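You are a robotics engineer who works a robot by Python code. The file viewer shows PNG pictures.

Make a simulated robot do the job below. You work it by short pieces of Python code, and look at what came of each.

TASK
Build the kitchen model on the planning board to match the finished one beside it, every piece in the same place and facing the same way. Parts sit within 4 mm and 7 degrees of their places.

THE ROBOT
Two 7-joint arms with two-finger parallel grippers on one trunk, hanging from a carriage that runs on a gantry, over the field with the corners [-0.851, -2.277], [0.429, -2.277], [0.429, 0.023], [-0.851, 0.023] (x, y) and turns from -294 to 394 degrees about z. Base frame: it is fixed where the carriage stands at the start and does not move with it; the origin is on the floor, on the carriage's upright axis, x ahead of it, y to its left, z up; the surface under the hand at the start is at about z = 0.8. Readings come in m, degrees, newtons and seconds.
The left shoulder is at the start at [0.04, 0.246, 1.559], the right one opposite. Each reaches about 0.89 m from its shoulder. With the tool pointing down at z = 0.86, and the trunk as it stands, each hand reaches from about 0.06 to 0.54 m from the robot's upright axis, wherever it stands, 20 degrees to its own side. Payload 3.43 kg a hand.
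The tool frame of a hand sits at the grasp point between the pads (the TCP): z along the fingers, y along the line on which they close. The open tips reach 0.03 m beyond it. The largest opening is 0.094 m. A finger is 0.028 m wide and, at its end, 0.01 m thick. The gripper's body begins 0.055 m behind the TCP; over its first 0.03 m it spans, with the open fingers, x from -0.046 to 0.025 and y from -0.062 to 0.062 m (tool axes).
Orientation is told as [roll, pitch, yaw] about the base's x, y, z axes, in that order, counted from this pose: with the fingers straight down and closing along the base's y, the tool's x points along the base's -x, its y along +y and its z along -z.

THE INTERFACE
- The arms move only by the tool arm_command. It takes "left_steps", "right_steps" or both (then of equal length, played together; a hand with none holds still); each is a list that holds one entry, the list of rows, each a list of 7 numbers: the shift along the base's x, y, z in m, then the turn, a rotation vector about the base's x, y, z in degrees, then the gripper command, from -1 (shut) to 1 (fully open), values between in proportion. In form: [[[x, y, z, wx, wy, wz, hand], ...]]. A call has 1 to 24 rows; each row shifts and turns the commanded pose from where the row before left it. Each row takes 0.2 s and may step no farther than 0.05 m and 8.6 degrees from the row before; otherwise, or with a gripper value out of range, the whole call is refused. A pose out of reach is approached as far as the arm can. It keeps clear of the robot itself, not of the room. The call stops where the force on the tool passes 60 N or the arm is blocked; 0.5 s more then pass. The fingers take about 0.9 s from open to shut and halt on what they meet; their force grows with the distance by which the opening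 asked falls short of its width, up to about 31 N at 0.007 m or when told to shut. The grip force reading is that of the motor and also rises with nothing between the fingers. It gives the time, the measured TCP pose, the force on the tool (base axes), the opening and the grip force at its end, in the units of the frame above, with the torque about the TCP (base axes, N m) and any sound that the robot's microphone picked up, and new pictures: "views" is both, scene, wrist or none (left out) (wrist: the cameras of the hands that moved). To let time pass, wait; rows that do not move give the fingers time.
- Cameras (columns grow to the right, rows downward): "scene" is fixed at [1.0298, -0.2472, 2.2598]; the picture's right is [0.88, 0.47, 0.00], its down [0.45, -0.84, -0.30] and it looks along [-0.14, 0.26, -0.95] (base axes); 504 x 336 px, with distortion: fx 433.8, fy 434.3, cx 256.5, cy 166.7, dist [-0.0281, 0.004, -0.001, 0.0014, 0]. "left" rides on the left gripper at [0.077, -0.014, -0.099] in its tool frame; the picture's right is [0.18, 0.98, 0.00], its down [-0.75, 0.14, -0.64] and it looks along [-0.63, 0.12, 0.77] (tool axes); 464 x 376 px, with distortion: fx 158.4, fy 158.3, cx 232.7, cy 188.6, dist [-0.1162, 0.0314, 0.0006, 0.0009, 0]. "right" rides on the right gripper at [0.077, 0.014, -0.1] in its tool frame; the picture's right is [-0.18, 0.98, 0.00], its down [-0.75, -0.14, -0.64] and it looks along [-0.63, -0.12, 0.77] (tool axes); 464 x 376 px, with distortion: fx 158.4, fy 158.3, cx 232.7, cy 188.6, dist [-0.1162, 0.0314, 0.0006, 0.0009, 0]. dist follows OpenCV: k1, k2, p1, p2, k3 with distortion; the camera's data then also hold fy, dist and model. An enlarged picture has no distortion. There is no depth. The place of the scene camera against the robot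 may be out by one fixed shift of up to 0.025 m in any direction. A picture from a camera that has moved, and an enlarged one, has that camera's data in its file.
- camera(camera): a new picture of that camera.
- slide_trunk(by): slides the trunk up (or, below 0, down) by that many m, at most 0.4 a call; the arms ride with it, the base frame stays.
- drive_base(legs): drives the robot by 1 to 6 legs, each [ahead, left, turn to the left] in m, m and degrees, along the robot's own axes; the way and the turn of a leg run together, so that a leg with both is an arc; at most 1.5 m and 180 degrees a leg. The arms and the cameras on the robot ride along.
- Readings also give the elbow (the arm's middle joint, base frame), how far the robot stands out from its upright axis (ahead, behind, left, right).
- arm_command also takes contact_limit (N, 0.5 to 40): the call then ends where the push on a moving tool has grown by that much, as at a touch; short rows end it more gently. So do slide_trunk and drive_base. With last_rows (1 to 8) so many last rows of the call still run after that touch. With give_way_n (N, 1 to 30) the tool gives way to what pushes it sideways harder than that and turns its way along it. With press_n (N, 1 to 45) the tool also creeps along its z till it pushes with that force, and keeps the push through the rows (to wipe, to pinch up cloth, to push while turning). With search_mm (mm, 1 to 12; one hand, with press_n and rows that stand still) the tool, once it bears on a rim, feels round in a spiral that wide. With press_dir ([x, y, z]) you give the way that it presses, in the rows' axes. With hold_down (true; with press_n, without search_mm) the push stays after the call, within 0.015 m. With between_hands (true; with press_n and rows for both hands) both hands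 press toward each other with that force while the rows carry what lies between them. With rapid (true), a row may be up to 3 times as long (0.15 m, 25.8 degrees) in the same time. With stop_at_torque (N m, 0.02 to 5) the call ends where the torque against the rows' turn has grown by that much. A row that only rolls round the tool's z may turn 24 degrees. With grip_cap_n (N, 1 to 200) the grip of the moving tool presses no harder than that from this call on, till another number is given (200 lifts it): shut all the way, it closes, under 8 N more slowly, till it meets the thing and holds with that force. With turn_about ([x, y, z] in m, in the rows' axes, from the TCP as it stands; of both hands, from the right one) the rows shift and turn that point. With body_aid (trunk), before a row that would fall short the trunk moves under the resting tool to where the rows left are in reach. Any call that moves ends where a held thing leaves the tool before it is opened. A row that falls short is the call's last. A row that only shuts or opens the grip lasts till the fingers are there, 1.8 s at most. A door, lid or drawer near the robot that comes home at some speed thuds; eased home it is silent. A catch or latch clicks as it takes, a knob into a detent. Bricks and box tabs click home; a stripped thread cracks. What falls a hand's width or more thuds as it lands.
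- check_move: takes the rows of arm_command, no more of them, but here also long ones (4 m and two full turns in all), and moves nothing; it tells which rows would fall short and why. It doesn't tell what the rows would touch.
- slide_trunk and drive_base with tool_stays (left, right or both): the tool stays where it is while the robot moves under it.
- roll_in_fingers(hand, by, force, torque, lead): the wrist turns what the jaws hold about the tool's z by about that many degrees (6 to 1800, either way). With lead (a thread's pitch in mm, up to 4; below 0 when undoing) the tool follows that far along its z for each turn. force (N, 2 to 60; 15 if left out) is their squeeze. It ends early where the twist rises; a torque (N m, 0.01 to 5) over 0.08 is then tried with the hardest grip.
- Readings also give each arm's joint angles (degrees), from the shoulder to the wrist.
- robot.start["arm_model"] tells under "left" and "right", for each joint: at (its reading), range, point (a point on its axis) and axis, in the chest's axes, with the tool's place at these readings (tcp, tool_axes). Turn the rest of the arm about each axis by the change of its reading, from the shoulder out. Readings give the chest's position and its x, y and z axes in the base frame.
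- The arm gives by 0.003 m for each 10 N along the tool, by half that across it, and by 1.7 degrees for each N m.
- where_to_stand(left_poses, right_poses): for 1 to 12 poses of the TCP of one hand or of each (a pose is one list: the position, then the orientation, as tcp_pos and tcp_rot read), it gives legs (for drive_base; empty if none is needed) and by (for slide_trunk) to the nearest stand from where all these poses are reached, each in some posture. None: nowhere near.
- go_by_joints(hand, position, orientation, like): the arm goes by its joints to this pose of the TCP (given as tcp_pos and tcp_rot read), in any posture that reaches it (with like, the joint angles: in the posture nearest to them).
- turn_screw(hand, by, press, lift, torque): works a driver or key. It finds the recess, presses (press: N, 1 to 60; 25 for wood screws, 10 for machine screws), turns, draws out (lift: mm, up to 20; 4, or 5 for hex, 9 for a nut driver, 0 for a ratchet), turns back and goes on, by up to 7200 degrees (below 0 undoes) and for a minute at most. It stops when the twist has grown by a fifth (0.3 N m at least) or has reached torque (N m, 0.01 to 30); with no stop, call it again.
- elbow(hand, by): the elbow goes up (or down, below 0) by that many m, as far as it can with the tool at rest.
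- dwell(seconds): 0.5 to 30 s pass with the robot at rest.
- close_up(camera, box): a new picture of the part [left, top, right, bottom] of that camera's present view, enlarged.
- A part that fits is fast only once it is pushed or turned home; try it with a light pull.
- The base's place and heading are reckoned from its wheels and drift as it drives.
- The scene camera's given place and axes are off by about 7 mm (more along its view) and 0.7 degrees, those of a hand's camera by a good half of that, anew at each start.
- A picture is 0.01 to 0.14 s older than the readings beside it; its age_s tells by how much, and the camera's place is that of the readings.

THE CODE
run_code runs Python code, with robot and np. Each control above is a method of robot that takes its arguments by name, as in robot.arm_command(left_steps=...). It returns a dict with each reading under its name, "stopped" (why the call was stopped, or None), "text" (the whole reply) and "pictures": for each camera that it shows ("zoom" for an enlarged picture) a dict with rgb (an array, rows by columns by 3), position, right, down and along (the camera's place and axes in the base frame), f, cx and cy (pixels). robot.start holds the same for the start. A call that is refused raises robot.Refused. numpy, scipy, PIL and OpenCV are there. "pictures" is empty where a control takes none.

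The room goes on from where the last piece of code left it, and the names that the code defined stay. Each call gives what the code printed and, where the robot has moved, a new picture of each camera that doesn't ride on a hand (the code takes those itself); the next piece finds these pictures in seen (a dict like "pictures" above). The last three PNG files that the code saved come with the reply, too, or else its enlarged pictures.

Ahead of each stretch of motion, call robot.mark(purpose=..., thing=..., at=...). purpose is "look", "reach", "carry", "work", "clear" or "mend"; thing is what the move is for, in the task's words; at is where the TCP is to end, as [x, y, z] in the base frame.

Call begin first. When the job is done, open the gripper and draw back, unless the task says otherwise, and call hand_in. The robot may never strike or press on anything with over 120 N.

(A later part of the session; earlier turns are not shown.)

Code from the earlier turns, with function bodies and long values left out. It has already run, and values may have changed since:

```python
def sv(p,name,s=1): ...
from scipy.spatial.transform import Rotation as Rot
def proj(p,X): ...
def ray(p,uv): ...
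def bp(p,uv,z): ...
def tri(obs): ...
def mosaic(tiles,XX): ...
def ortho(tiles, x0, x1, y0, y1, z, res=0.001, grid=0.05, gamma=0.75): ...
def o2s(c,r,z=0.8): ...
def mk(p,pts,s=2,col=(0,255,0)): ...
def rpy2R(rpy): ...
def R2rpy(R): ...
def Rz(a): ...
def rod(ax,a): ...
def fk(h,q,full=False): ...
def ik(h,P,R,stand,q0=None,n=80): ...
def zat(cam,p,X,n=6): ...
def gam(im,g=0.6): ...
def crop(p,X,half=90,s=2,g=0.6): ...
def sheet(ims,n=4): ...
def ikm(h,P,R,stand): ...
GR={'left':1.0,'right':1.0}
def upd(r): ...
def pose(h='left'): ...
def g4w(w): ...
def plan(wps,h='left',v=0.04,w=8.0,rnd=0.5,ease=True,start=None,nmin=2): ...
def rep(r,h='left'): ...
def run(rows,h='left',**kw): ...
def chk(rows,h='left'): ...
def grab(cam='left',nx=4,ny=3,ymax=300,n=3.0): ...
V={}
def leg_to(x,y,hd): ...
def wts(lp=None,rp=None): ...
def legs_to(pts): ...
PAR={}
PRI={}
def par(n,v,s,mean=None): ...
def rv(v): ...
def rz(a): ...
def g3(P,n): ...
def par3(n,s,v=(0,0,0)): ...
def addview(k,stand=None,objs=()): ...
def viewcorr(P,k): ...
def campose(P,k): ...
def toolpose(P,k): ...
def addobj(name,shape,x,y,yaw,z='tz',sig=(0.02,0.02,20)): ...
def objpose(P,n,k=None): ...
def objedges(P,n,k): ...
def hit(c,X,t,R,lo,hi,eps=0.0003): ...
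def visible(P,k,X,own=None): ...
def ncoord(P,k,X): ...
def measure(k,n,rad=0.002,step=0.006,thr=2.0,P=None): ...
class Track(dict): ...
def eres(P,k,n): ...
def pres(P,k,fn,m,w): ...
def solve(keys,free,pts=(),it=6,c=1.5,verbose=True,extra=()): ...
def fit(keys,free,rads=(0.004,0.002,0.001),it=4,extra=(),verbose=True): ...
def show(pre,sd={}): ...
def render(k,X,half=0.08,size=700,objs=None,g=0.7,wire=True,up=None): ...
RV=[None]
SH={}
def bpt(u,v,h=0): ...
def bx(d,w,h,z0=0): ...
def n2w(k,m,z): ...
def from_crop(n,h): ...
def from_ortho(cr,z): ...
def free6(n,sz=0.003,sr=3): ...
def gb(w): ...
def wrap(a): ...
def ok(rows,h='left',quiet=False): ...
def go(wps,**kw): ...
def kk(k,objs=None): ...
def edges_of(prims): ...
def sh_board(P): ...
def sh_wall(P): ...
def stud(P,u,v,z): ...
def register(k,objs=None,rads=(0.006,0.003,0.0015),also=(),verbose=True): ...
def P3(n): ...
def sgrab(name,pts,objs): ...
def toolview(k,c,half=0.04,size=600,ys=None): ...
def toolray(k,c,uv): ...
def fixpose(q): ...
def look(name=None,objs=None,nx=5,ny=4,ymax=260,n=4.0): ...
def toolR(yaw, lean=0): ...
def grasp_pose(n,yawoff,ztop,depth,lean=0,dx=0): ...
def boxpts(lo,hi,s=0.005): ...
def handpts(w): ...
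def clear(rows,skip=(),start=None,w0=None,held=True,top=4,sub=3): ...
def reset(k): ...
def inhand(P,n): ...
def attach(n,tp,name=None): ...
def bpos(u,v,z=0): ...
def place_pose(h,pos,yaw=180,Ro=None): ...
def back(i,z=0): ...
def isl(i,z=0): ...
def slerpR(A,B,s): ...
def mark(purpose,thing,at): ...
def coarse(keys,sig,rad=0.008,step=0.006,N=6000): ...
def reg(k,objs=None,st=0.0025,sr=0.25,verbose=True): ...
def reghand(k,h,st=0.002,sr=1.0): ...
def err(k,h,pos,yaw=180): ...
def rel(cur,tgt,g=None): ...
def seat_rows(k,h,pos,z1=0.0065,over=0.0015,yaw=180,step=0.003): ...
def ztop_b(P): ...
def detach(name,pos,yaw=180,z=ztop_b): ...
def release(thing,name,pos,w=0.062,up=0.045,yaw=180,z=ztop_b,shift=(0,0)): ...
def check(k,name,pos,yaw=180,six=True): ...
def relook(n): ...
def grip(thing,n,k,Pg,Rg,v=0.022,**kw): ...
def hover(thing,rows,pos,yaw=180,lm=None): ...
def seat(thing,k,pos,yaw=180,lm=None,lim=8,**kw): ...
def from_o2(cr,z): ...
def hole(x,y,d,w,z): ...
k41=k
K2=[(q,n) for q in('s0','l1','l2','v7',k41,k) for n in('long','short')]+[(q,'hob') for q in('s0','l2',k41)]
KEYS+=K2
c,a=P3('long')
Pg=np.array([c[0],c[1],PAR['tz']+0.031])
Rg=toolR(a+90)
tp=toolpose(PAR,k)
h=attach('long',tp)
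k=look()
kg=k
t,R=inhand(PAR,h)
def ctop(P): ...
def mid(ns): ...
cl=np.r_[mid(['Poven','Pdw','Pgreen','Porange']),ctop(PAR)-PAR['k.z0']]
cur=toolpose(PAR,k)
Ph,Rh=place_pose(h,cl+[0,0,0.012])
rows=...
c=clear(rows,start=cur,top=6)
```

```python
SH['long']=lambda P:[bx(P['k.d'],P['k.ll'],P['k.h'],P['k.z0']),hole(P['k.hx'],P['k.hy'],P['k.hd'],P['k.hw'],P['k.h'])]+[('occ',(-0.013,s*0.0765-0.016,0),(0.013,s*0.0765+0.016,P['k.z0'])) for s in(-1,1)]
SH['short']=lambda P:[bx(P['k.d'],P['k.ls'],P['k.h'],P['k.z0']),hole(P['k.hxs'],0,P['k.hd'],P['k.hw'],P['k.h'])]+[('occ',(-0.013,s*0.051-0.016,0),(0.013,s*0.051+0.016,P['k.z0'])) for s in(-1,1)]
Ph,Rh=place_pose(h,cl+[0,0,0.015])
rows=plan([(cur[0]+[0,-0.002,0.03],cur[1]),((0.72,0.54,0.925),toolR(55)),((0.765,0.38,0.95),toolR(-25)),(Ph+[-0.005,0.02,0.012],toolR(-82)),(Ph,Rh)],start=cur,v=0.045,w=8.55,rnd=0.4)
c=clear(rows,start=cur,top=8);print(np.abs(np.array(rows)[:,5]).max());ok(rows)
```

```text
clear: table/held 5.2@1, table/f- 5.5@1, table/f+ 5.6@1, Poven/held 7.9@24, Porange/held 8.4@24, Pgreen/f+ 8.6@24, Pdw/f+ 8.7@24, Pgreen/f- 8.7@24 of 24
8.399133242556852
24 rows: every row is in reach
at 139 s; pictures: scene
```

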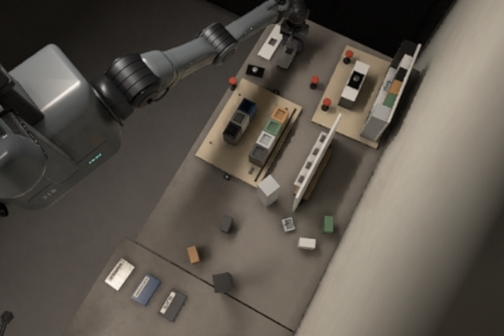

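```python
k=hover('long worktop',rows,cl);sv(render(k,cl+[0,0.02,0],0.12,900,up=[0,-1,0]),'b.png')
```

```text
t 145.3 stopped None | pos [0.8138, 0.2188, 0.9262] rot [-0.2, -0.3, -89.7] F [-0.1, 0.3, 0.2] T [0.01, 0.03, 0.0] w 0.0482 gf 18.3 q [-61.4, 67.0, 42.5, 116.1, -75.9, -18.4, 25.6] chest [0.425, -0.1929, 1.3396]
   > left joints allow a turn about the tool's z of: [190.0, -140.0]
   > stops so far: 4
n 281 med 0.67 in 0.97
v45.t0=-0.33±0.05  v45.t1=1.28±0.04  v45.t2=0.96±0.03  v45.r0=0.05±0.03  v45.r1=-0.19±0.02  v45.r2=0.10±0.01
n 41 med 0.47 in 0.8
longH.t0=-0.13±0.04  longH.t1=0.64±0.08  longH.t2=-0.94±0.19  longH.r0=0.53±0.42  longH.r1=-0.21±0.17  longH.r2=0.01±0.05
offset mm [-0.49 -0.97 13.02] rot [-0.32  0.57  0.19]
at 145 s; pictures: scene, b.png
```

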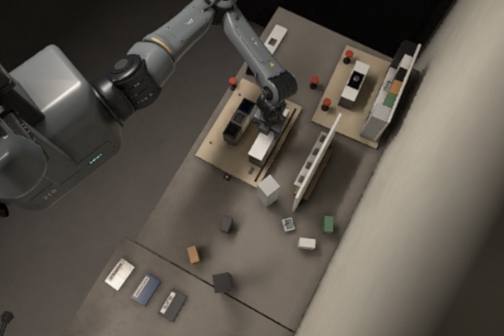

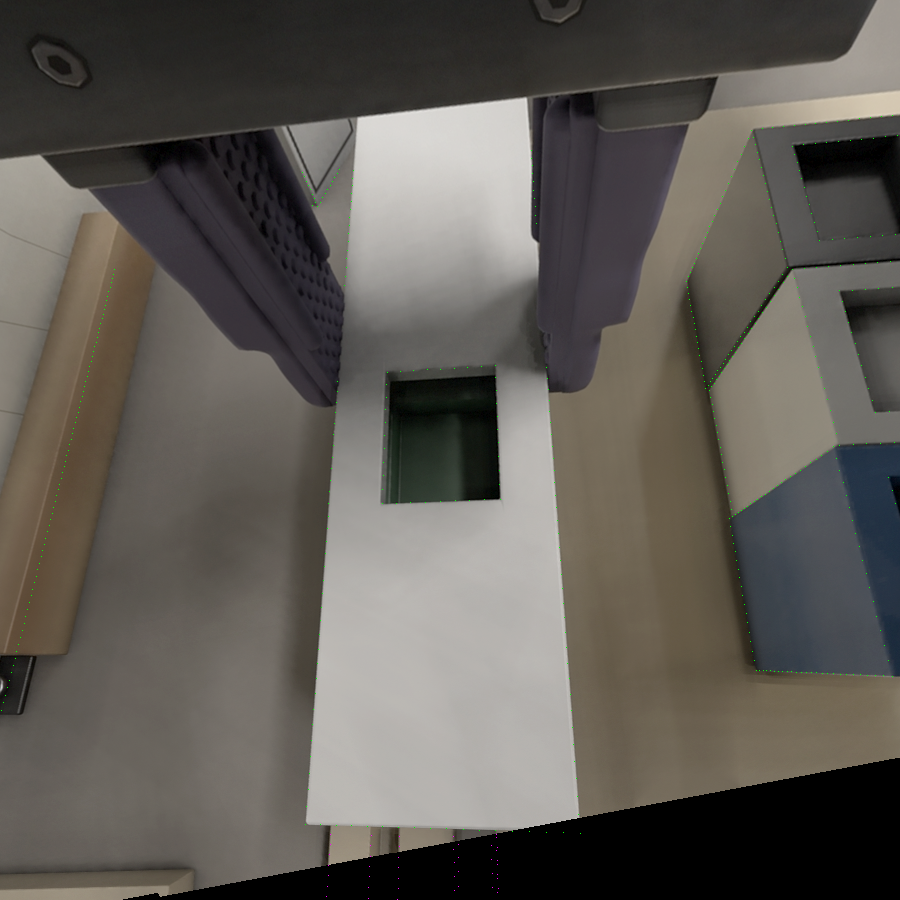

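```python
PRI[h+'.r0']=(0,np.radians(0.2));solve([(kg,h),(k,h)],(h+'.',));show(h);err(k,h,cl)
k,e=seat('long worktop',k,cl,z1=0.0105,lim=7,lm=['B','Pdg','Pwhite','Pblue','fridge','wall'])
sv(render(k,cl+[0,0.02,0],0.1,800,up=[0,-1,0]),'b.png')
```

```text
n 76 med 0.53 in 0.87
longH.t0=-0.02  longH.t1=0.70  longH.t2=-0.77  longH.r0=0.10  longH.r1=-0.10  longH.r2=-0.04
offset mm [-0.43 -0.86 12.85] rot [-0.21  0.14  0.24]
t 146.8 stopped stopped in row 5 (left hand): the force on the tool changed by as much as was asked; the commanded pose now lies on the row's line, as far along as the tool got | pos [0.815, 0.2211, 0.9186] rot [0.3, -0.1, -90.2] F [-0.7, 1.0, 0.6] T [-0.04, -0.05, 0.0] w 0.0482 gf 18.0 q [-58.3, 65.5, 40.1, 115.5, -76.4, -20.1, 23.9] chest [0.4244, -0.1927, 1.3381]
   > left joints allow a turn about the tool's z of: [190.0, -150.0]
   > stops so far: 4
   > stopped in row 5 (left hand): the force on the tool changed by as much as was asked; the commanded pose now lies on the row's line, as far along as the tool got
n 257 med 0.75 in 0.95
v46.t0=1.03±0.05  v46.t1=-0.67±0.04  v46.t2=-0.32±0.03  v46.r0=-0.01±0.03  v46.r1=-0.01±0.02  v46.r2=-0.02±0.02
n 41 med 0.3 in 0.83
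longH.t0=-0.13±0.03  longH.t1=0.73±0.05  longH.t2=-0.84±0.17  longH.r0=0.06±0.18  longH.r1=-0.19±0.17  longH.r2=0.00±0.05
offset mm [ 0.33 -0.57  5.41] rot [-0.14 -0.31 -0.28]
at 147 s; pictures: scene, b.png
```

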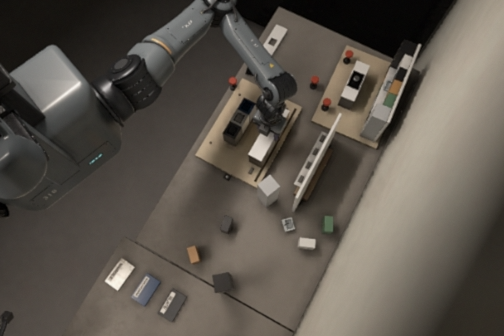

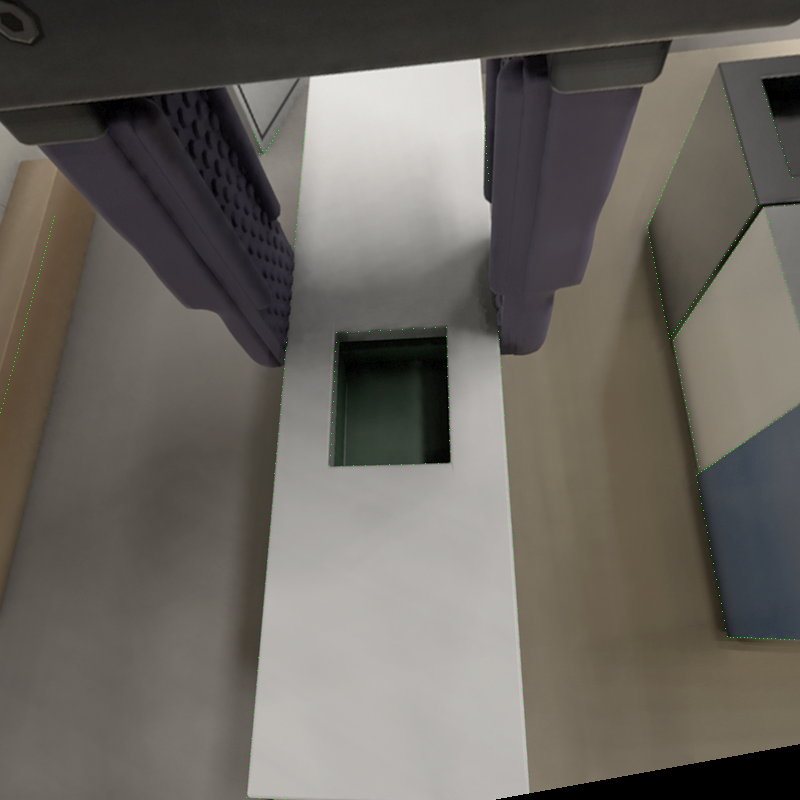

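```python
mark('carry','long worktop',pose()[0])
r=run([[0,0,0,0,0,0,g4w(0.056)]])
def zc(P): return ctop(P)-P['k.z0']
detach('Plong',cl,z=zc);free6('Plong',0.004,2);PAR['Plong.z']=0.002
k=look();reg(k,['B','Pdg','Pwhite','Pblue','fridge','wall'])
coarse(kk(k,['Plong']),{'Plong.x':0.001,'Plong.y':0.001,'Plong.z':0.003,'Plong.a':0.01,'Plong.rq':0.02});PRI['Plong.rp']=(0,0.01)
fit(kk(k,['Plong']),('Plong.',),rads=(0.001,0.0006));err(k,'Plong',cl)
sv(render(k,cl+[0,0.02,0],0.1,800,up=[0,-1,0]),'b.png')
```

```text
t 147.6 stopped None | pos [0.8149, 0.221, 0.9185] rot [0.0, 0.2, -90.4] F [-0.2, 0.0, -0.4] T [0.0, 0.01, -0.03] w 0.0562 gf 0.0 q [-58.2, 66.0, 39.8, 115.5, -76.6, -20.3, 24.5] chest [0.4243, -0.1926, 1.3382]
   > left joints allow a turn about the tool's z of: [190.0, -150.0]
   > stops so far: 4
n 241 med 0.7 in 0.97
v47.t0=0.27±0.05  v47.t1=0.89±0.04  v47.t2=0.37±0.03  v47.r0=0.01±0.03  v47.r1=-0.02±0.02  v47.r2=-0.03±0.01
n 47 med 0.26 in 0.87
offset mm [ 0.25 -0.56  1.08] rot [-0.29  0.32 -0.33]
at 148 s; pictures: scene, b.png
```

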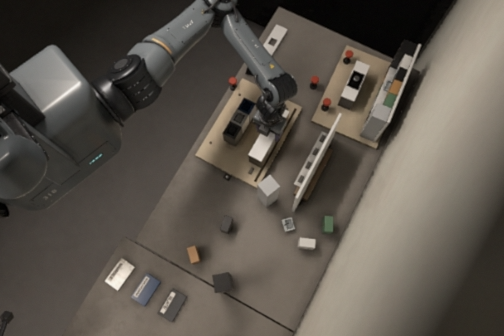

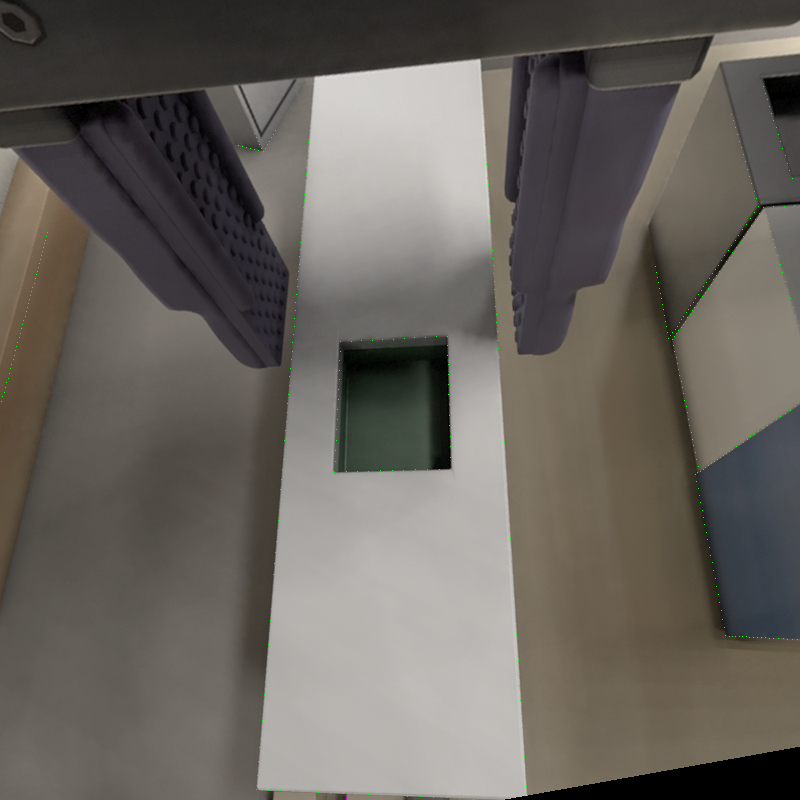

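```python
def seq(wps,start=None):
    p,R=start or pose();rows=[]
    for P,RR in wps:
        P=np.array(P,float);a=Rot.from_matrix(RR@R.T).as_rotvec(degrees=True);rows.append([*map(float,P-p),*map(float,a),GR['left']]);p,R=P,RR
    return ok(rows)
c,a=P3('short');ci=np.r_[mid(['Pdg','Pwhite','Pblue']),zc(PAR)];print(c,a,ci)
up=pose()[0]+[0,0,0.025]
for y0,y1 in ((-90.5,-90),(-90.5,90),(89.5,90)):
    print(y0,y1);seq([(up,toolR(-90)),((0.72,0.42,0.94),toolR((y0-90)/2)),((*c,0.87),toolR(y0)),((*c,0.833),toolR(y0)),((*c,0.88),toolR(y0)),((0.67,0.42,0.94),toolR((y0+y1)/2)),((*ci[:2],0.93),toolR(y1)),((*ci[:2],0.915),toolR(y1)),((*ci[:2],0.96),toolR(y1))])
sv(V[k]['full'],'a.png',1)
```

```text
[0.6396 0.584 ] 179.44854393981566 [0.6992 0.2231 0.8824]
-90.5 -90
9 rows: left hand would fall short: row 2, 6, 7, 9 (row 2: joint 1, 5 at its end (1 is at the shoulder); short by 0.056 m and 0.0 degrees; another posture of the arm reaches the last pose; with body_aid the robot looks for a place from which the rows are in reach)
-90.5 90
9 rows: left hand would fall short: row 2, 6, 7, 8, 9 (row 2: joint 1, 5 at its end (1 is at the shoulder); short by 0.056 m and 0.0 degrees; another posture of the arm reaches the last pose; with body_aid the robot looks for a place from which the rows are in reach)
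89.5 90
9 rows: left hand would fall short: row 2, 6, 7, 8, 9 (row 2: joint 1, 5 at its end (1 is at the shoulder); short by 0.047 m and 19.0 degrees; another posture of the arm reaches the last pose; with body_aid the robot looks for a place from which the rows are in reach)
at 148 s; pictures: scene, a.png
```

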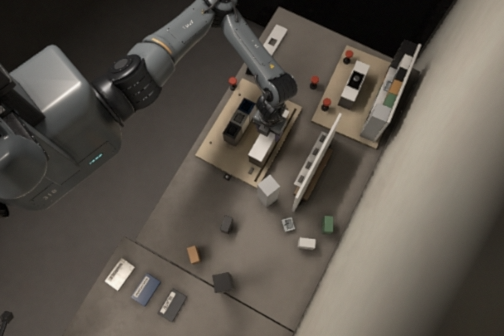

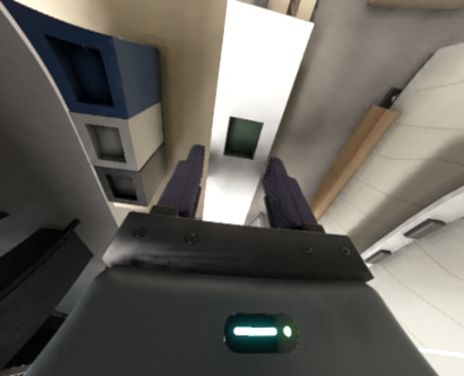

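```python
dz=np.array([0,0,0.07])
def seqz(wps,dz): return seq([(np.array(P)-dz,R) for P,R in wps])
for y0,y1 in ((-90.5,-90),(-90.5,90),(89.5,90)):
    print(y0,y1);seqz([((0.79,0.36,0.95),toolR(-90+(y0+90)*0.3)),((0.72,0.48,0.92),toolR((y0-90)/2)),((*c,0.87),toolR(y0)),((*c,0.833),toolR(y0)),((*c,0.88),toolR(y0)),((0.69,0.42,0.92),toolR((y0+y1)/2)),((*ci[:2],0.93),toolR(y1)),((*ci[:2],0.915),toolR(y1)),((*ci[:2],0.96),toolR(y1))],dz)
stand=(0.4245,-0.193,-20.1,1.41)
for P,y in [((*ci[:2],0.93),90),((*ci[:2],0.93),-90),((*c,0.833),90),((0.64,0.118,0.89),0),((0.64,0.33,0.89),0),((0.83,0.2,1.03),0),((0.83,0.2,1.09),0)]:
    q,e,el,mg=ikm('left',P,toolR(y),stand);print(P,y,q.round(),round(e,4),el.round(2),round(mg))
```

```text
-90.5 -90
9 rows: every row is in reach
-90.5 90
9 rows: left hand would fall short: row 7, 8, 9 (row 7: joint 5, 7 at its end (1 is at the shoulder); short by 0.015 m and 7.0 degrees; another posture of the arm reaches the last pose; with body_aid the robot looks for a place from which the rows are in reach)
89.5 90
9 rows: left hand would fall short: row 7, 8, 9 (row 7: joint 5, 7 at its end (1 is at the shoulder); short by 0.048 m and 0.0 degrees; another posture of the arm reaches the last pose; with body_aid the robot looks for a place from which the rows are in reach)
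(np.float64(0.6992077361221191), np.float64(0.22310040012421908), 0.93) 90 [ -24.  -10.   45.  122.   53. -103.   13.] 0.0 [0.42 0.03 1.09] 12
(np.float64(0.6992077361221191), np.float64(0.22310040012421908), 0.93) -90 [  13.  -22.   99.  122.  -49. -103. -120.] 0.0036 [ 0.58 -0.09  1.09] 1
(np.float64(0.6395558288436478), np.float64(0.5840043607154797), 0.833) 90 [ -8.  37. 104.  35.   2. -73.   7.] 0.0 [0.59 0.25 1.16] 33
(0.64, 0.118, 0.89) 0 [ -28.  -22.   32.  126.   82.  -87. -101.] 0.0205 [ 0.39 -0.04  1.11] 1
(0.64, 0.33, 0.89) 0 [  5. -11. 103. 108. -26. -97. -56.] 0.0 [ 0.56 -0.02  1.07] 12
(0.83, 0.2, 1.03) 0 [  -6.   -1.   48.  124.    8. -114.  -34.] 0.0272 [0.54 0.05 1.07] 1
(0.83, 0.2, 1.09) 0 [  -1.    3.   50.  130.    3. -114.  -33.] 0.0847 [0.58 0.06 1.07] 1
at 148 s; pictures: scene
```

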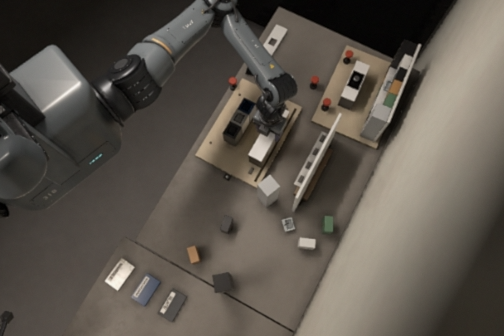

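```python
KEYS+=kk(k,['B','Pdg','Pwhite','Pblue','Plong'])
mark('clear','long worktop',pose()[0]+dz);r=upd(robot.slide_trunk(by=0.07));rep(r)
k=look();reg(k,['B','Pdg','Pwhite','Pblue','fridge','wall']);fit(kk(k,['Plong']),('Plong.',),rads=(0.001,0.0006));err(k,'Plong',cl);KEYS+=kk(k,['B','Pdg','Pwhite','Pblue','Plong'])
c,a=P3('short');Pg=np.array([c[0],c[1],PAR['tz']+0.0335]);Rg=toolR(a+90)
cur=toolpose(PAR,k);rows=plan([((0.78,0.38,0.955),None),((0.68,0.54,0.905),Rg),(Pg+[0,0,0.03],Rg,g4w(0.062))],start=cur)
assert clear(rows,start=cur)>0.005 and ok(rows)
mark('reach','short worktop',Pg);r=run(rows)
k=look();reg(k,['short']);sv(render(k,Pg+[0,0,-0.02],0.1,700,up=[0,-1,0]),'b.png')
```

```text
t 149.0 stopped None | pos [0.8138, 0.2215, 0.9873] rot [0.0, 0.2, -90.4] F [-0.3, -0.1, -0.1] T [-0.01, -0.02, 0.01] w 0.0562 gf 0.0 q [-58.2, 65.8, 40.2, 115.7, -77.1, -20.3, 24.6] chest [0.4258, -0.193, 1.4054]
   > stops so far: 4
n 441 med 0.56 in 0.95
v48.t0=-0.29±0.07  v48.t1=-1.20±0.05  v48.t2=-0.72±0.03  v48.r0=0.05±0.02  v48.r1=-0.13±0.02  v48.r2=0.01±0.01
n 62 med 0.18 in 1.0
offset mm [ 0.19 -0.62  0.79] rot [-0.11  0.12 -0.32]
clear: short/f- 23.4@13, short/f+ 23.4@13 of 13
13 rows: every row is in reach
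t 152.1 stopped None | pos [0.6401, 0.5833, 0.8673] rot [-0.1, -0.5, -90.4] F [0.6, 0.7, -0.5] T [0.01, 0.01, 0.02] w 0.0612 gf 0.1 q [-33.9, 62.8, 6.2, 17.9, -57.9, 19.8, -56.5] chest [0.4251, -0.1937, 1.4068]
   > left joints allow a turn about the tool's z of: [250.0, -230.0]
   > stops so far: 4
n 70 med 0.36 in 0.99
v49.t0=-1.62±0.14  v49.t1=-0.06±0.09  v49.t2=0.45±0.11  v49.r0=0.06±0.09  v49.r1=-0.06±0.14  v49.r2=-0.03±0.04
at 152 s; pictures: scene, b.png
```

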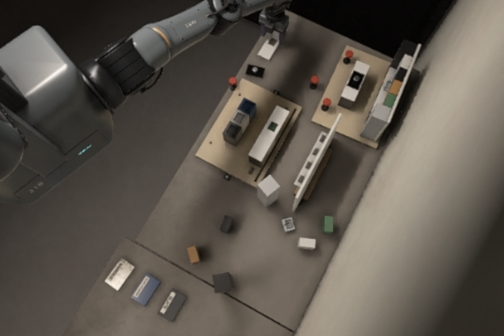

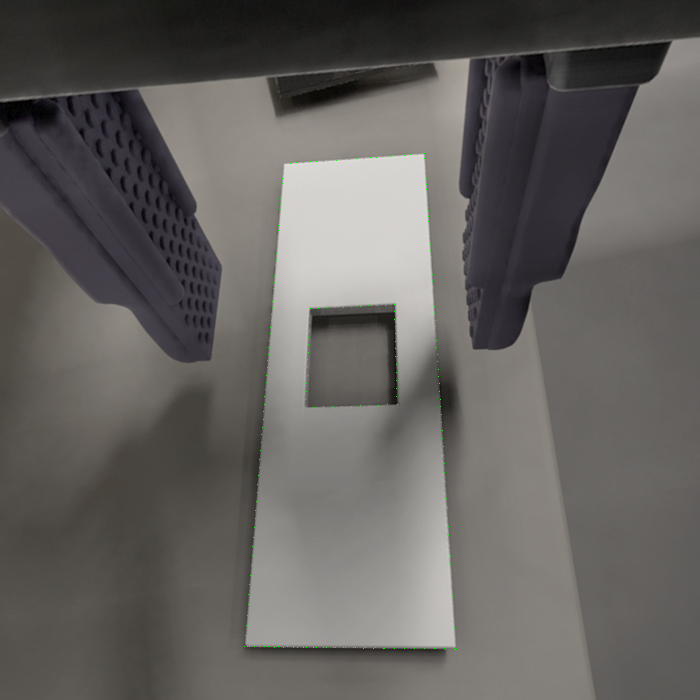

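```python
Pg=np.array([c[0],c[1],PAR['tz']+0.033])
h=grip('short worktop','short',k,Pg,Rg,v=0.014)
k=look();reghand(k,h);kg=k;PRI[h+'.r0']=(0,np.radians(0.2));solve([(k,h)],(h+'.',));t,R=inhand(PAR,h);print(t,R)
sv(render(k,Pg+[0,0,-0.02],0.06,600,up=[0,-1,0]),'b.png')
cur=pose();Ph,Rh=place_pose(h,ci+[0,0,0.015]);print(Ph,R2rpy(Rh))
rows=plan([(cur[0]+[0.002,-0.012,0.04],cur[1]),((0.69,0.44,0.935),Rh),(Ph+[0,0.03,0.012],Rh),(Ph,Rh)],start=cur,v=0.036,rnd=0.4)
c_=clear(rows,start=cur,top=8);ok(rows)
```

```text
clear: table/f+ 3.0@4, table/f- 3.0@4, short/f+ 6.4@3, short/f- 6.4@4 of 4
t 154.5 stopped None | pos [0.6402, 0.5817, 0.8329] rot [0.1, 0.1, -90.7] F [0.1, -0.5, -0.4] T [0.0, -0.01, 0.0] w 0.0482 gf 17.7 q [-27.2, 62.7, -22.7, 18.8, -41.6, 33.8, -37.5] chest [0.4253, -0.1938, 1.4067]
   > left joints allow a turn about the tool's z of: [230.0, -210.0]
   > stops so far: 4
n 44 med 0.45 in 0.86
shortH.t0=0.54±0.05  shortH.t1=0.25±0.07  shortH.t2=-1.43±0.10  shortH.r0=0.20±0.45  shortH.r1=-0.55±0.19  shortH.r2=0.01±0.06
n 44 med 0.43 in 0.86
[0.0005 0.0003 0.0316] [[ 0.0002 -0.9999  0.0101]
 [-1.     -0.0002  0.0005]
 [-0.0005 -0.0101 -0.9999]]
[0.6989 0.2222 0.929 ] [  0.0263   0.5763 -89.9691]
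clear: table/held 3.0@1, table/f- 5.1@1, table/f+ 5.2@1, Pblue/held 8.4@13, Pdg/held 8.4@13, Pwhite/f- 9.1@13, Pwhite/f+ 9.3@13, Pwhite/held 11.1@13 of 13
13 rows: every row is in reach
at 155 s; pictures: scene, b.png
```

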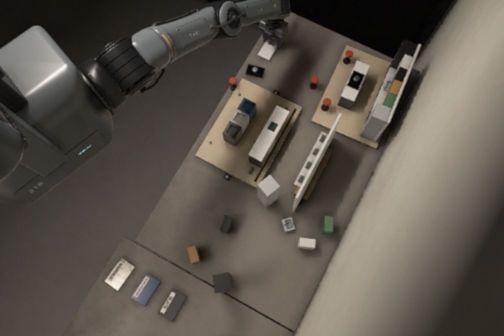

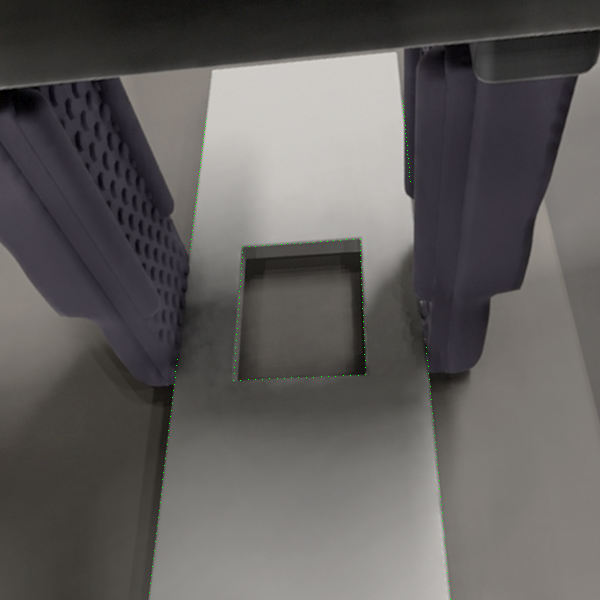

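```python
PRI[h+'.r1']=(0,np.radians(0.12));solve([(k,h)],(h+'.',));show(h)
Ph,Rh=place_pose(h,ci+[0,0,0.015])
rows=plan([(cur[0]+[0.002,-0.012,0.04],cur[1]),((0.69,0.44,0.935),Rh),(Ph+[0,0.03,0.012],Rh),(Ph,Rh)],start=cur,v=0.036,rnd=0.4);assert ok(rows)
k=hover('short worktop',rows,ci);sv(render(k,ci+[0.03,0.0,-0.01],0.13,900,up=[0,-1,0]),'b.png')
```

```text
n 44 med 0.52 in 0.86
shortH.t0=0.60  shortH.t1=0.30  shortH.t2=-1.34  shortH.r0=0.06  shortH.r1=-0.14  shortH.r2=-0.05
13 rows: every row is in reach
t 158.1 stopped None | pos [0.6975, 0.2226, 0.9294] rot [-0.1, 0.2, -89.7] F [0.9, 0.7, -0.8] T [0.0, 0.0, 0.01] w 0.0482 gf 17.8 q [-60.2, 39.4, 38.5, 120.6, -74.7, -35.4, 6.1] chest [0.4246, -0.1929, 1.4089]
   > left joints allow a turn about the tool's z of: [180.0, -170.0]
   > stops so far: 4
n 192 med 0.38 in 0.97
v51.t0=-0.35±0.05  v51.t1=0.08±0.10  v51.t2=-1.93±0.07  v51.r0=0.13±0.04  v51.r1=-0.02±0.02  v51.r2=0.01±0.04
n 46 med 0.69 in 0.85
shortH.t0=0.49±0.04  shortH.t1=0.31±0.04  shortH.t2=-0.98±0.10  shortH.r0=0.07±0.18  shortH.r1=-0.18±0.10  shortH.r2=-0.07±0.05
offset mm [-1.21 -0.36 14.29] rot [0.09 0.15 0.36]
at 158 s; pictures: scene, b.png
```

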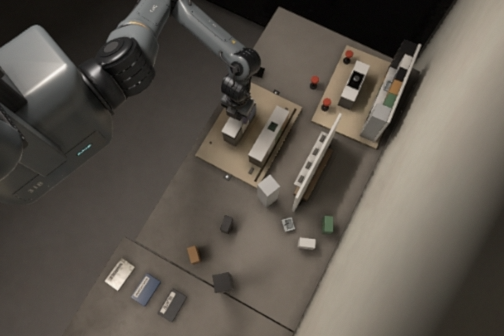

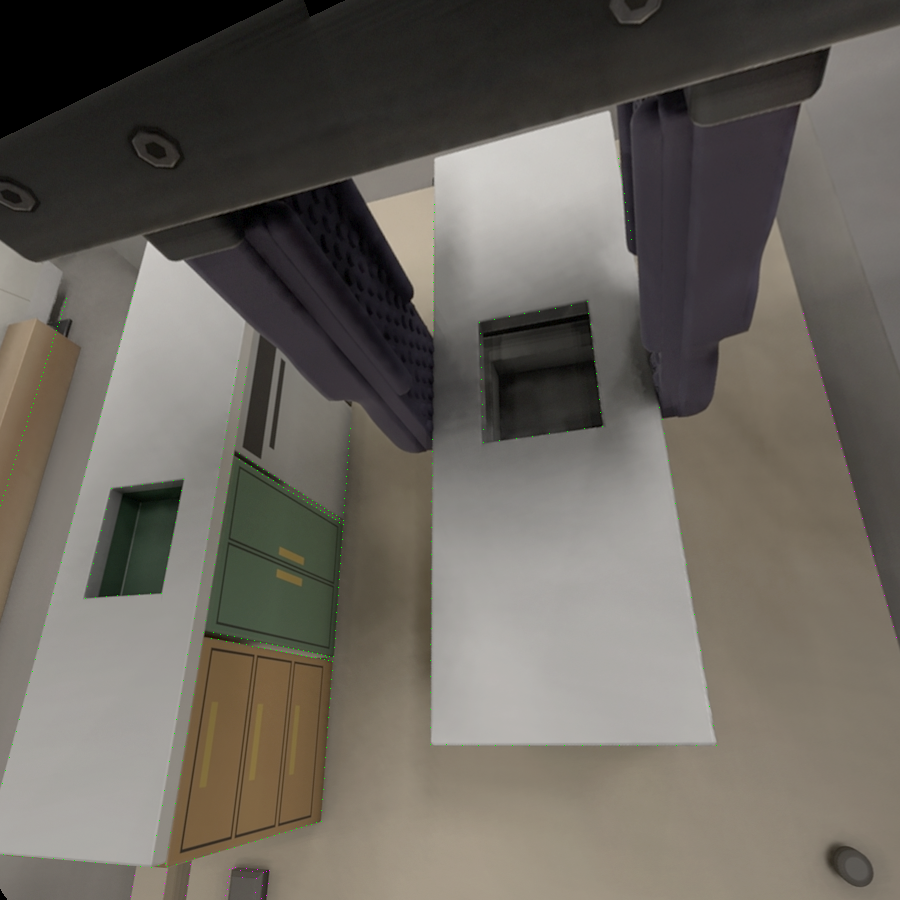

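```python
ci=np.r_[mid(['Pdg','Pblue']),zc(PAR)];LM=['B','Plong','Pgreen','Porange','Pdw','wall']
k,e=seat('short worktop',k,ci,z1=0.011,over=0.0,lim=6,lm=LM)
assert e[2]<0.005 and np.abs(e[:2]).max()<0.0012
r=run([[0,0,0,0,0,0,g4w(0.056)]])
detach('Pshort',ci,z=zc);free6('Pshort',0.004,2);PAR['Pshort.z']=0.001;PRI['Pshort.rp']=(0,0.01)
k=look();reg(k,LM)
coarse(kk(k,['Pshort']),{'Pshort.x':0.001,'Pshort.y':0.001,'Pshort.z':0.003,'Pshort.a':0.01,'Pshort.rq':0.02})
fit(kk(k,['Pshort']),('Pshort.',),rads=(0.001,0.0006));err(k,'Pshort',ci)
sv(render(k,ci+[0,0.0,0],0.1,600,up=[0,-1,0]),'b.png')
```

```text
t 159.7 stopped stopped in row 5 (left hand): the force on the tool changed by as much as was asked; the commanded pose now lies on the row's line, as far along as the tool got | pos [0.7013, 0.222, 0.9194] rot [-0.2, 0.2, -90.3] F [-0.5, 0.2, -0.7] T [-0.02, 0.0, -0.01] w 0.0482 gf 17.4 q [-59.2, 39.5, 37.0, 118.8, -73.3, -35.8, 4.0] chest [0.4246, -0.193, 1.4089]
   > left joints allow a turn about the tool's z of: [180.0, -170.0]
   > stops so far: 4
   > stopped in row 5 (left hand): the force on the tool changed by as much as was asked; the commanded pose now lies on the row's line, as far along as the tool got
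n 172 med 0.4 in 0.98
v52.t0=-0.28±0.07  v52.t1=-0.26±0.10  v52.t2=-0.40±0.07  v52.r0=0.09±0.04  v52.r1=-0.01±0.03  v52.r2=-0.13±0.04
n 46 med 0.5 in 0.85
shortH.t0=0.53±0.04  shortH.t1=0.25±0.04  shortH.t2=-1.33±0.10  shortH.r0=-0.00±0.18  shortH.r1=0.13±0.10  shortH.r2=0.12±0.05
offset mm [0.81 1.24 5.62] rot [ 0.39  0.13 -0.36]
Traceback (most recent call last):
  File "code83", line 4, in <module>
    assert e[2]<0.005 and np.abs(e[:2]).max()<0.0012
           ^^^^^^^^^^^^^^^^^^^^^^^^^^^^^^^^^^^^^^^^^
AssertionError
at 160 s; pictures: scene, 1670_zoom.png, 1671_zoom.png, 1672_zoom.png
```

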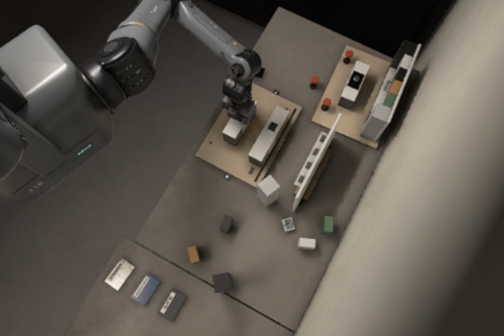

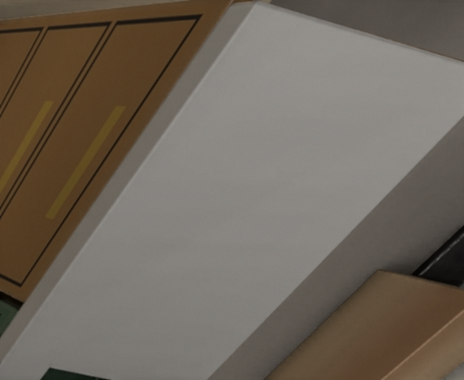

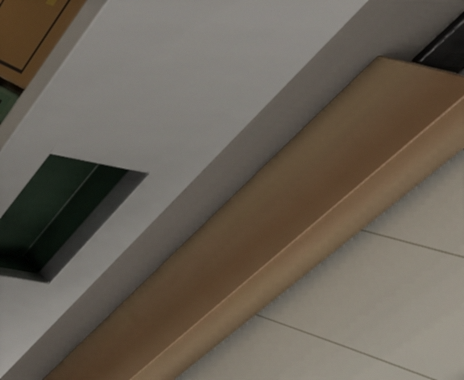

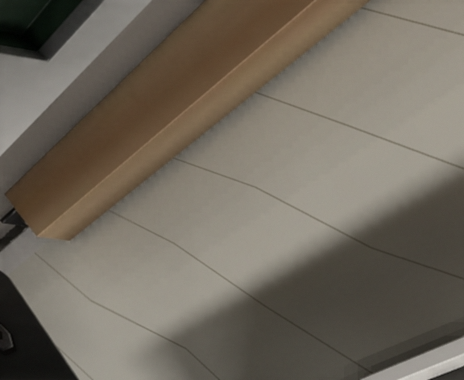

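```python
rows=[[-0.0008,-0.001,0.0003,0,0,0.3,-1],[0,0,-0.002,0,0,0,-1],[0,0,-0.002,0,0,0,-1],[0,0,-0.001,0,0,0,-1]]
r=run(rows,contact_limit=6)
k=look();reg(k,LM);reghand(k,h);err(k,h,ci);sv(render(k,ci+[0,0.0,0],0.1,500,up=[0,-1,0]),'b.png')
```

```text
t 161.2 stopped stopped in row 4 (left hand): the force on the tool changed by as much as was asked; the commanded pose now lies on the row's line, as far along as the tool got | pos [0.7009, 0.2214, 0.9174] rot [-0.1, 0.2, -90.3] F [-0.7, -0.3, -0.9] T [-0.02, 0.02, 0.0] w 0.0482 gf 16.9 q [-59.1, 39.3, 36.6, 118.6, -72.8, -36.0, 3.7] chest [0.4246, -0.1929, 1.4089]
   > left joints allow a turn about the tool's z of: [180.0, -170.0]
   > stops so far: 4
   > stopped in row 4 (left hand): the force on the tool changed by as much as was asked; the commanded pose now lies on the row's line, as far along as the tool got
n 169 med 0.39 in 0.97
v53.t0=-0.54±0.08  v53.t1=0.51±0.09  v53.t2=1.07±0.07  v53.r0=0.02±0.04  v53.r1=0.03±0.04  v53.r2=-0.09±0.04
n 46 med 0.51 in 0.85
shortH.t0=0.53±0.04  shortH.t1=0.24±0.04  shortH.t2=-1.37±0.09  shortH.r0=-0.02±0.18  shortH.r1=0.13±0.10  shortH.r2=0.12±0.05
offset mm [0.32 0.65 3.54] rot [ 0.39  0.1  -0.32]
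at 161 s; pictures: scene, b.png
```

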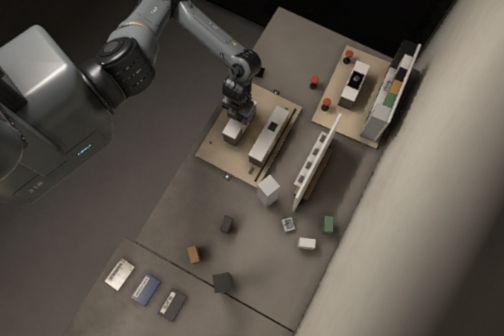

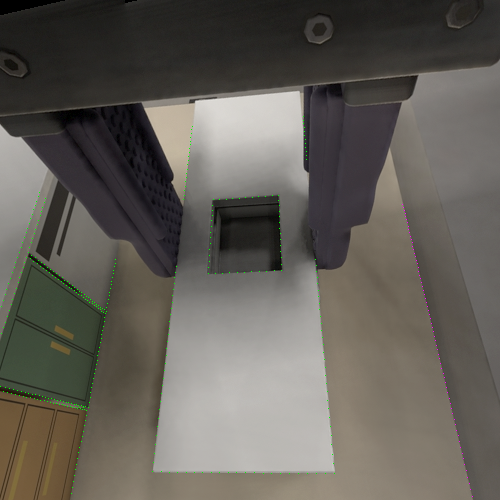

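```python
r=release('short worktop','Pshort',ci,w=0.057,up=0.03,z=zc)
free6('Pshort',0.004,2);PAR['Pshort.z']=0.001;PRI['Pshort.rp']=(0,0.01)
k=look();reg(k,LM)
coarse(kk(k,['Pshort']),{'Pshort.x':0.001,'Pshort.y':0.001,'Pshort.z':0.003,'Pshort.a':0.01,'Pshort.rq':0.02})
fit(kk(k,['Pshort']),('Pshort.',),rads=(0.001,0.0006));err(k,'Pshort',ci);KEYS+=kk(k,['B','Plong','Pgreen','Porange','Pshort'])
sv(render(k,ci+[0,0.0,0],0.1,500,up=[0,-1,0]),'b.png')
c,a=P3('hob')
for y0,y1 in ((-90,-13.5),(-120,-43.5),(-60,16.5),(-20,-123.5)):
    print(y0,y1);seq([((0.68,0.36,0.935),toolR((y0-90)/2)),((*c,0.88),toolR(y0)),((*c,0.845),toolR(y0)),((*c,0.90),toolR(y0)),((0.68,0.35,0.945),toolR((y0+y1)/2)),((*ci[:2],0.945),toolR(y1)),((*ci[:2],0.925),toolR(y1)),((*ci[:2],0.96),toolR(y1))])
```

```text
clear: Pwhite/f- 2.3@1, Pshort/f- 2.6@1, Pshort/f+ 5.1@1, Pwhite/f+ 6.7@1 of 3
t 162.8 stopped None | pos [0.6997, 0.2223, 0.9477] rot [-0.1, 0.2, -90.3] F [-0.5, -0.8, -0.7] T [0.01, 0.02, 0.05] w 0.0573 gf 0.0 q [-61.8, 40.2, 41.6, 123.3, -77.6, -33.6, 8.9] chest [0.4246, -0.193, 1.4089]
   > left joints allow a turn about the tool's z of: [180.0, -160.0]
   > stops so far: 4
n 222 med 0.33 in 0.97
v54.t0=0.26±0.05  v54.t1=0.16±0.09  v54.t2=-0.58±0.07  v54.r0=0.12±0.03  v54.r1=-0.13±0.02  v54.r2=-0.02±0.03
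n 62 med 0.46 in 0.95
offset mm [0.42 0.5  0.48] rot [-0.2   0.24 -0.06]
-90 -13.5
8 rows: every row is in reach
-120 -43.5
8 rows: every row is in reach
-60 16.5
8 rows: every row is in reach
-20 -123.5
8 rows: every row is in reach
at 163 s; pictures: scene, b.png
```

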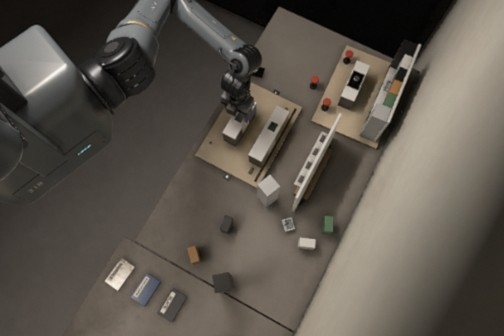

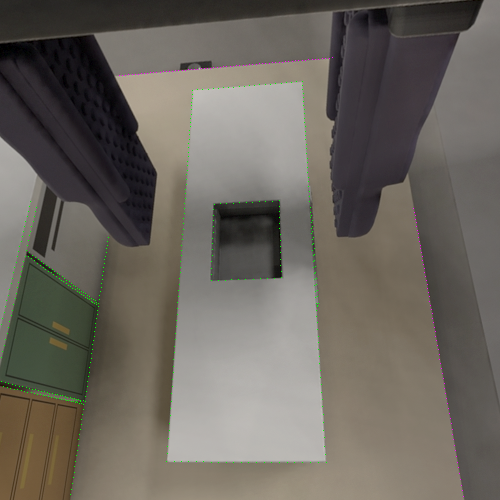

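```python
Rg=toolR(a-180);Pg=np.array([c[0],c[1],PAR['tz']+PAR['h.h']+0.0315])
cur=toolpose(PAR,k);rows=plan([((0.675,0.36,0.945),None),(Pg+[0,-0.01,0.045],Rg),(Pg+[0,0,0.025],Rg,g4w(0.036))],start=cur,v=0.036)
assert clear(rows,start=cur)>0.005 and ok(rows)
mark('reach','hob',Pg);r=run(rows)
k=look();reg(k,['B','Pblue','Pshort','hob','Porange']);sv(render(k,Pg+[0,0,-0.03],0.07,900,up=[0,-1,0]),'b.png')
```

```text
clear: hob/f- 14.3@9, hob/f+ 14.3@9, Pshort/f+ 22.0@4, Pshort/f- 24.1@1 of 9
9 rows: every row is in reach
t 165.3 stopped None | pos [0.6397, 0.444, 0.8701] rot [-0.3, -0.2, -76.4] F [0.8, 0.1, -0.6] T [-0.03, -0.04, 0.01] w 0.036 gf 0.0 q [-55.4, 33.7, 53.3, 76.9, -68.4, -23.9, -31.1] chest [0.4246, -0.1929, 1.4084]
   > left joints allow a turn about the tool's z of: [150.0, -220.0]
   > stops so far: 4
n 51 med 0.84 in 0.96
v55.t0=1.01±0.12  v55.t1=0.32±0.12  v55.t2=0.04±0.23  v55.r0=0.27±0.12  v55.r1=0.03±0.09  v55.r2=0.00±0.05
at 165 s; pictures: scene, b.png
```

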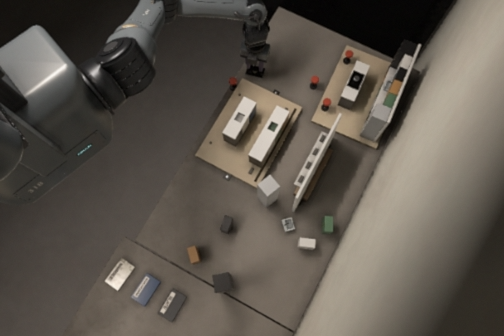

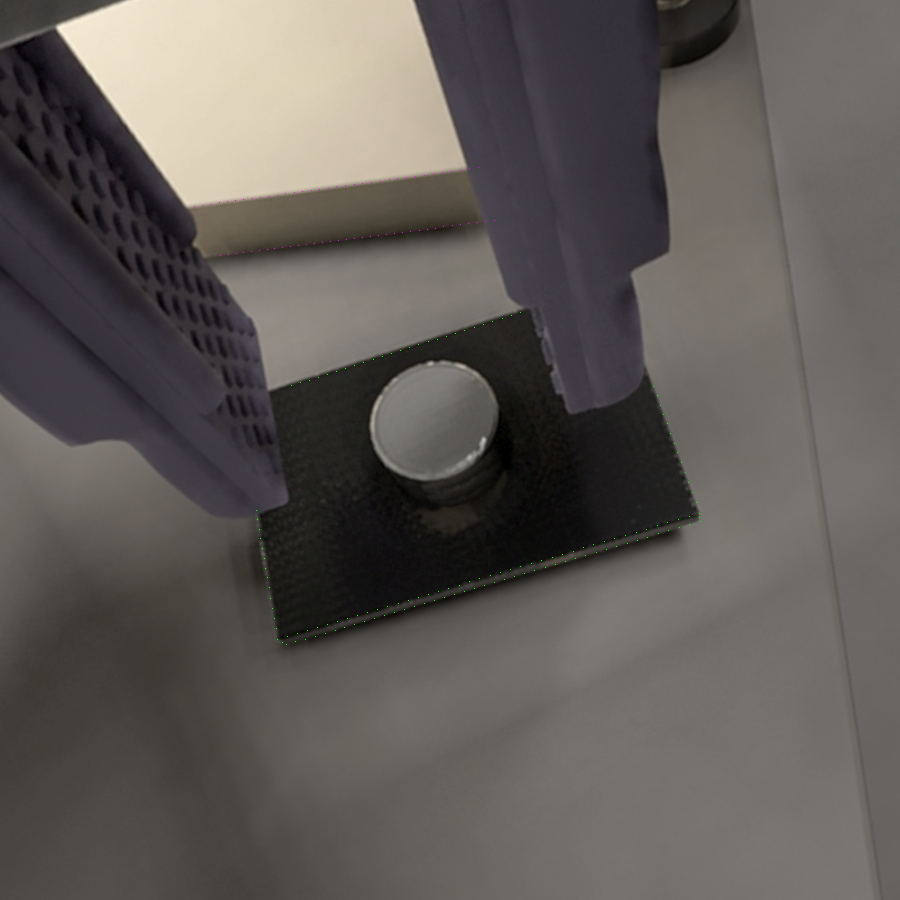

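```python
rvv=dict(RV[0]);K3=[(q,'hob') for q in('s0','l2',k41,k)];sd=fit(K3+kk(k,['B']),('h.','hob.',k+'.'),rads=(0.001,0.0006));show(('h.','hob.'),sd)
for z in (0.022,0.025,0.028): print(z,bp(rvv,(434,421),PAR['tz']+z),np.linalg.norm(bp(rvv,(371,435),PAR['tz']+z)-bp(rvv,(498,405),PAR['tz']+z)))
c,a=P3('hob');Rg=toolR(a-180);Pg=np.array([c[0],c[1],PAR['tz']+PAR['h.h']+0.0305])
SH['hob']=lambda P:[bx(P['h.d'],P['h.w'],P['h.h'],P['h.z0']),('occ',(-0.0095,-0.0095,P['h.h']),(0.0095,0.0095,P['h.h']+0.015)),('occ',(-0.012,-0.015,0),(0.012,0.015,P['h.z0']))]
cur=toolpose(PAR,k);rows=plan([(Pg,Rg)],start=cur,v=0.012)+[[0,0,0,0,0,0,GR['left']],[0,0,0,0,0,0,-1]];assert ok(rows)
mark('reach','hob',Pg);r=run(rows);h=attach('hob',(Pg,Rg))
k=look();reg(k,['B']);PRI[h+'.r0']=PRI[h+'.r1']=(0,np.radians(0.5));reghand(k,h,st=0.001,sr=0.7);kg=k
sv(render(k,Pg+[0,0,-0.03],0.06,700,up=[0,-1,0]),'b.png')
```

```text
n 193 med 0.42 in 0.96
h.d=42.25±0.09  h.w=65.13±0.11  h.z0=8.08±0.18  h.h=10.88±0.11  hob.x=639.99±0.07  hob.y=443.50±0.05  hob.a=103.42±0.09
0.022 [0.6404 0.443  0.8241] 0.019480625707269144
0.025 [0.6397 0.4445 0.8271] 0.019069859692398272
0.028 [0.639  0.4459 0.8301] 0.01865909367752752
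6 rows: every row is in reach
t 167.7 stopped None | pos [0.6411, 0.4424, 0.8435] rot [0.1, 0.0, -76.5] F [0.6, -0.4, 0.4] T [0.0, 0.01, -0.01] w 0.0177 gf 15.9 q [-52.8, 33.8, 49.7, 72.9, -64.3, -23.7, -34.3] chest [0.4247, -0.193, 1.4084]
   > left joints allow a turn about the tool's z of: [150.0, -360.0]
   > stops so far: 4
coarse: too few
n 3 med 0.14 in 1.0
v56.t0=-0.00±3.00  v56.t1=0.57±1.65  v56.t2=-0.21±1.79  v56.r0=0.00±0.15  v56.r1=0.04±0.13  v56.r2=0.04±0.12
n 30 med 0.2 in 1.0
hobH.t0=0.79±0.14  hobH.t1=0.02±0.10  hobH.t2=0.10±0.23  hobH.r0=0.08±0.47  hobH.r1=-0.18±0.29  hobH.r2=0.07±0.21
at 168 s; pictures: scene, b.png
```

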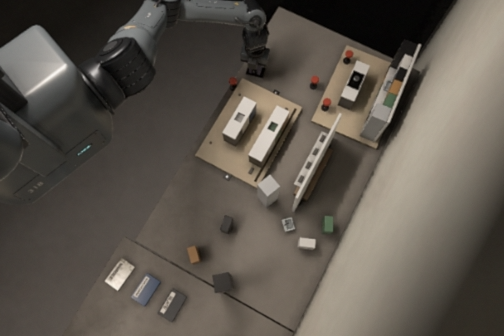

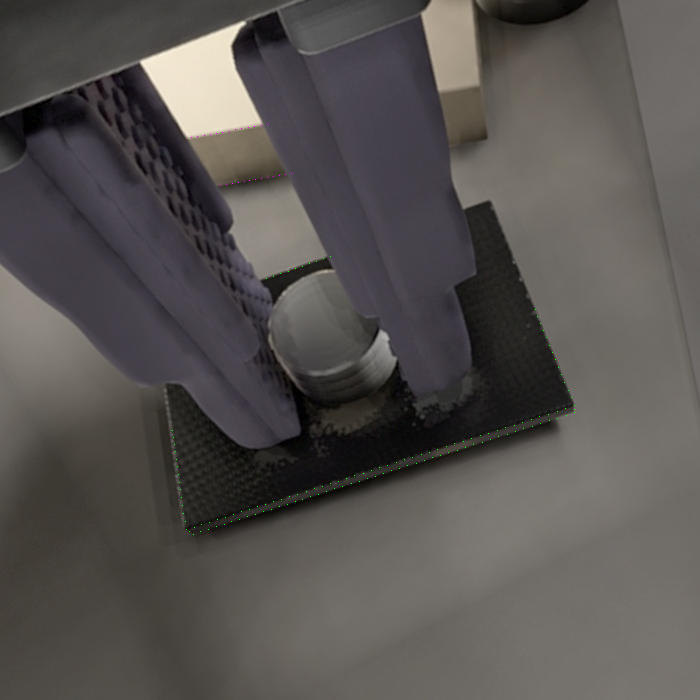

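```python
def ktop(P): return zc(P)+P['k.h']+0.0006
def zh(P): return ktop(P)-P['h.z0']
ch=np.r_[P3('Pshort')[0],zh(PAR)]
cur=pose();Ph,Rh=place_pose(h,ch+[0,0,0.015]);print(Ph,R2rpy(Rh))
rows=plan([(cur[0]+[0.002,-0.004,0.05],cur[1]),((0.67,0.38,0.955),slerpR(cur[1],Rh,0.4)),(Ph+[0,0.02,0.014],Rh),(Ph,Rh)],start=cur,v=0.036,rnd=0.4)
c_=clear(rows,start=cur,top=6);assert ok(rows) and c_>0.001
k=hover('hob',rows,ch);sv(render(k,ch+[0.0,0.0,0],0.1,900,up=[1,0,0]),'b.png')
```

```text
[0.7009 0.2235 0.9424] [0.0774 0.1824 0.0872]
clear: table/held 4.1@1, Pshort/held 6.9@14, Pwhite/held 11.3@14, Pblue/held 15.6@14, table/f- 15.6@1, table/f+ 15.7@1 of 14
14 rows: every row is in reach
t 171.0 stopped None | pos [0.7023, 0.2241, 0.9418] rot [-0.3, 0.3, 0.0] F [0.6, 0.3, 0.1] T [0.0, 0.04, 0.02] w 0.0177 gf 15.6 q [-61.0, 40.3, 40.8, 121.8, -76.7, -33.4, 97.8] chest [0.4249, -0.1928, 1.4094]
   > left joints allow a turn about the tool's z of: [270.0, -70.0]
   > stops so far: 4
n 312 med 0.45 in 0.97
v57.t0=0.18±0.04  v57.t1=0.16±0.04  v57.t2=-0.55±0.05  v57.r0=0.15±0.02  v57.r1=-0.05±0.02  v57.r2=0.01±0.01
n 29 med 0.97 in 1.0
hobH.t0=-0.08±0.15  hobH.t1=0.14±0.10  hobH.t2=0.06±0.24  hobH.r0=-0.05±0.47  hobH.r1=-0.31±0.29  hobH.r2=-0.03±0.22
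offset mm [ 1.04 -0.41 14.72] rot [-0.05 -0.19  0.01]
at 171 s; pictures: scene, b.png
```

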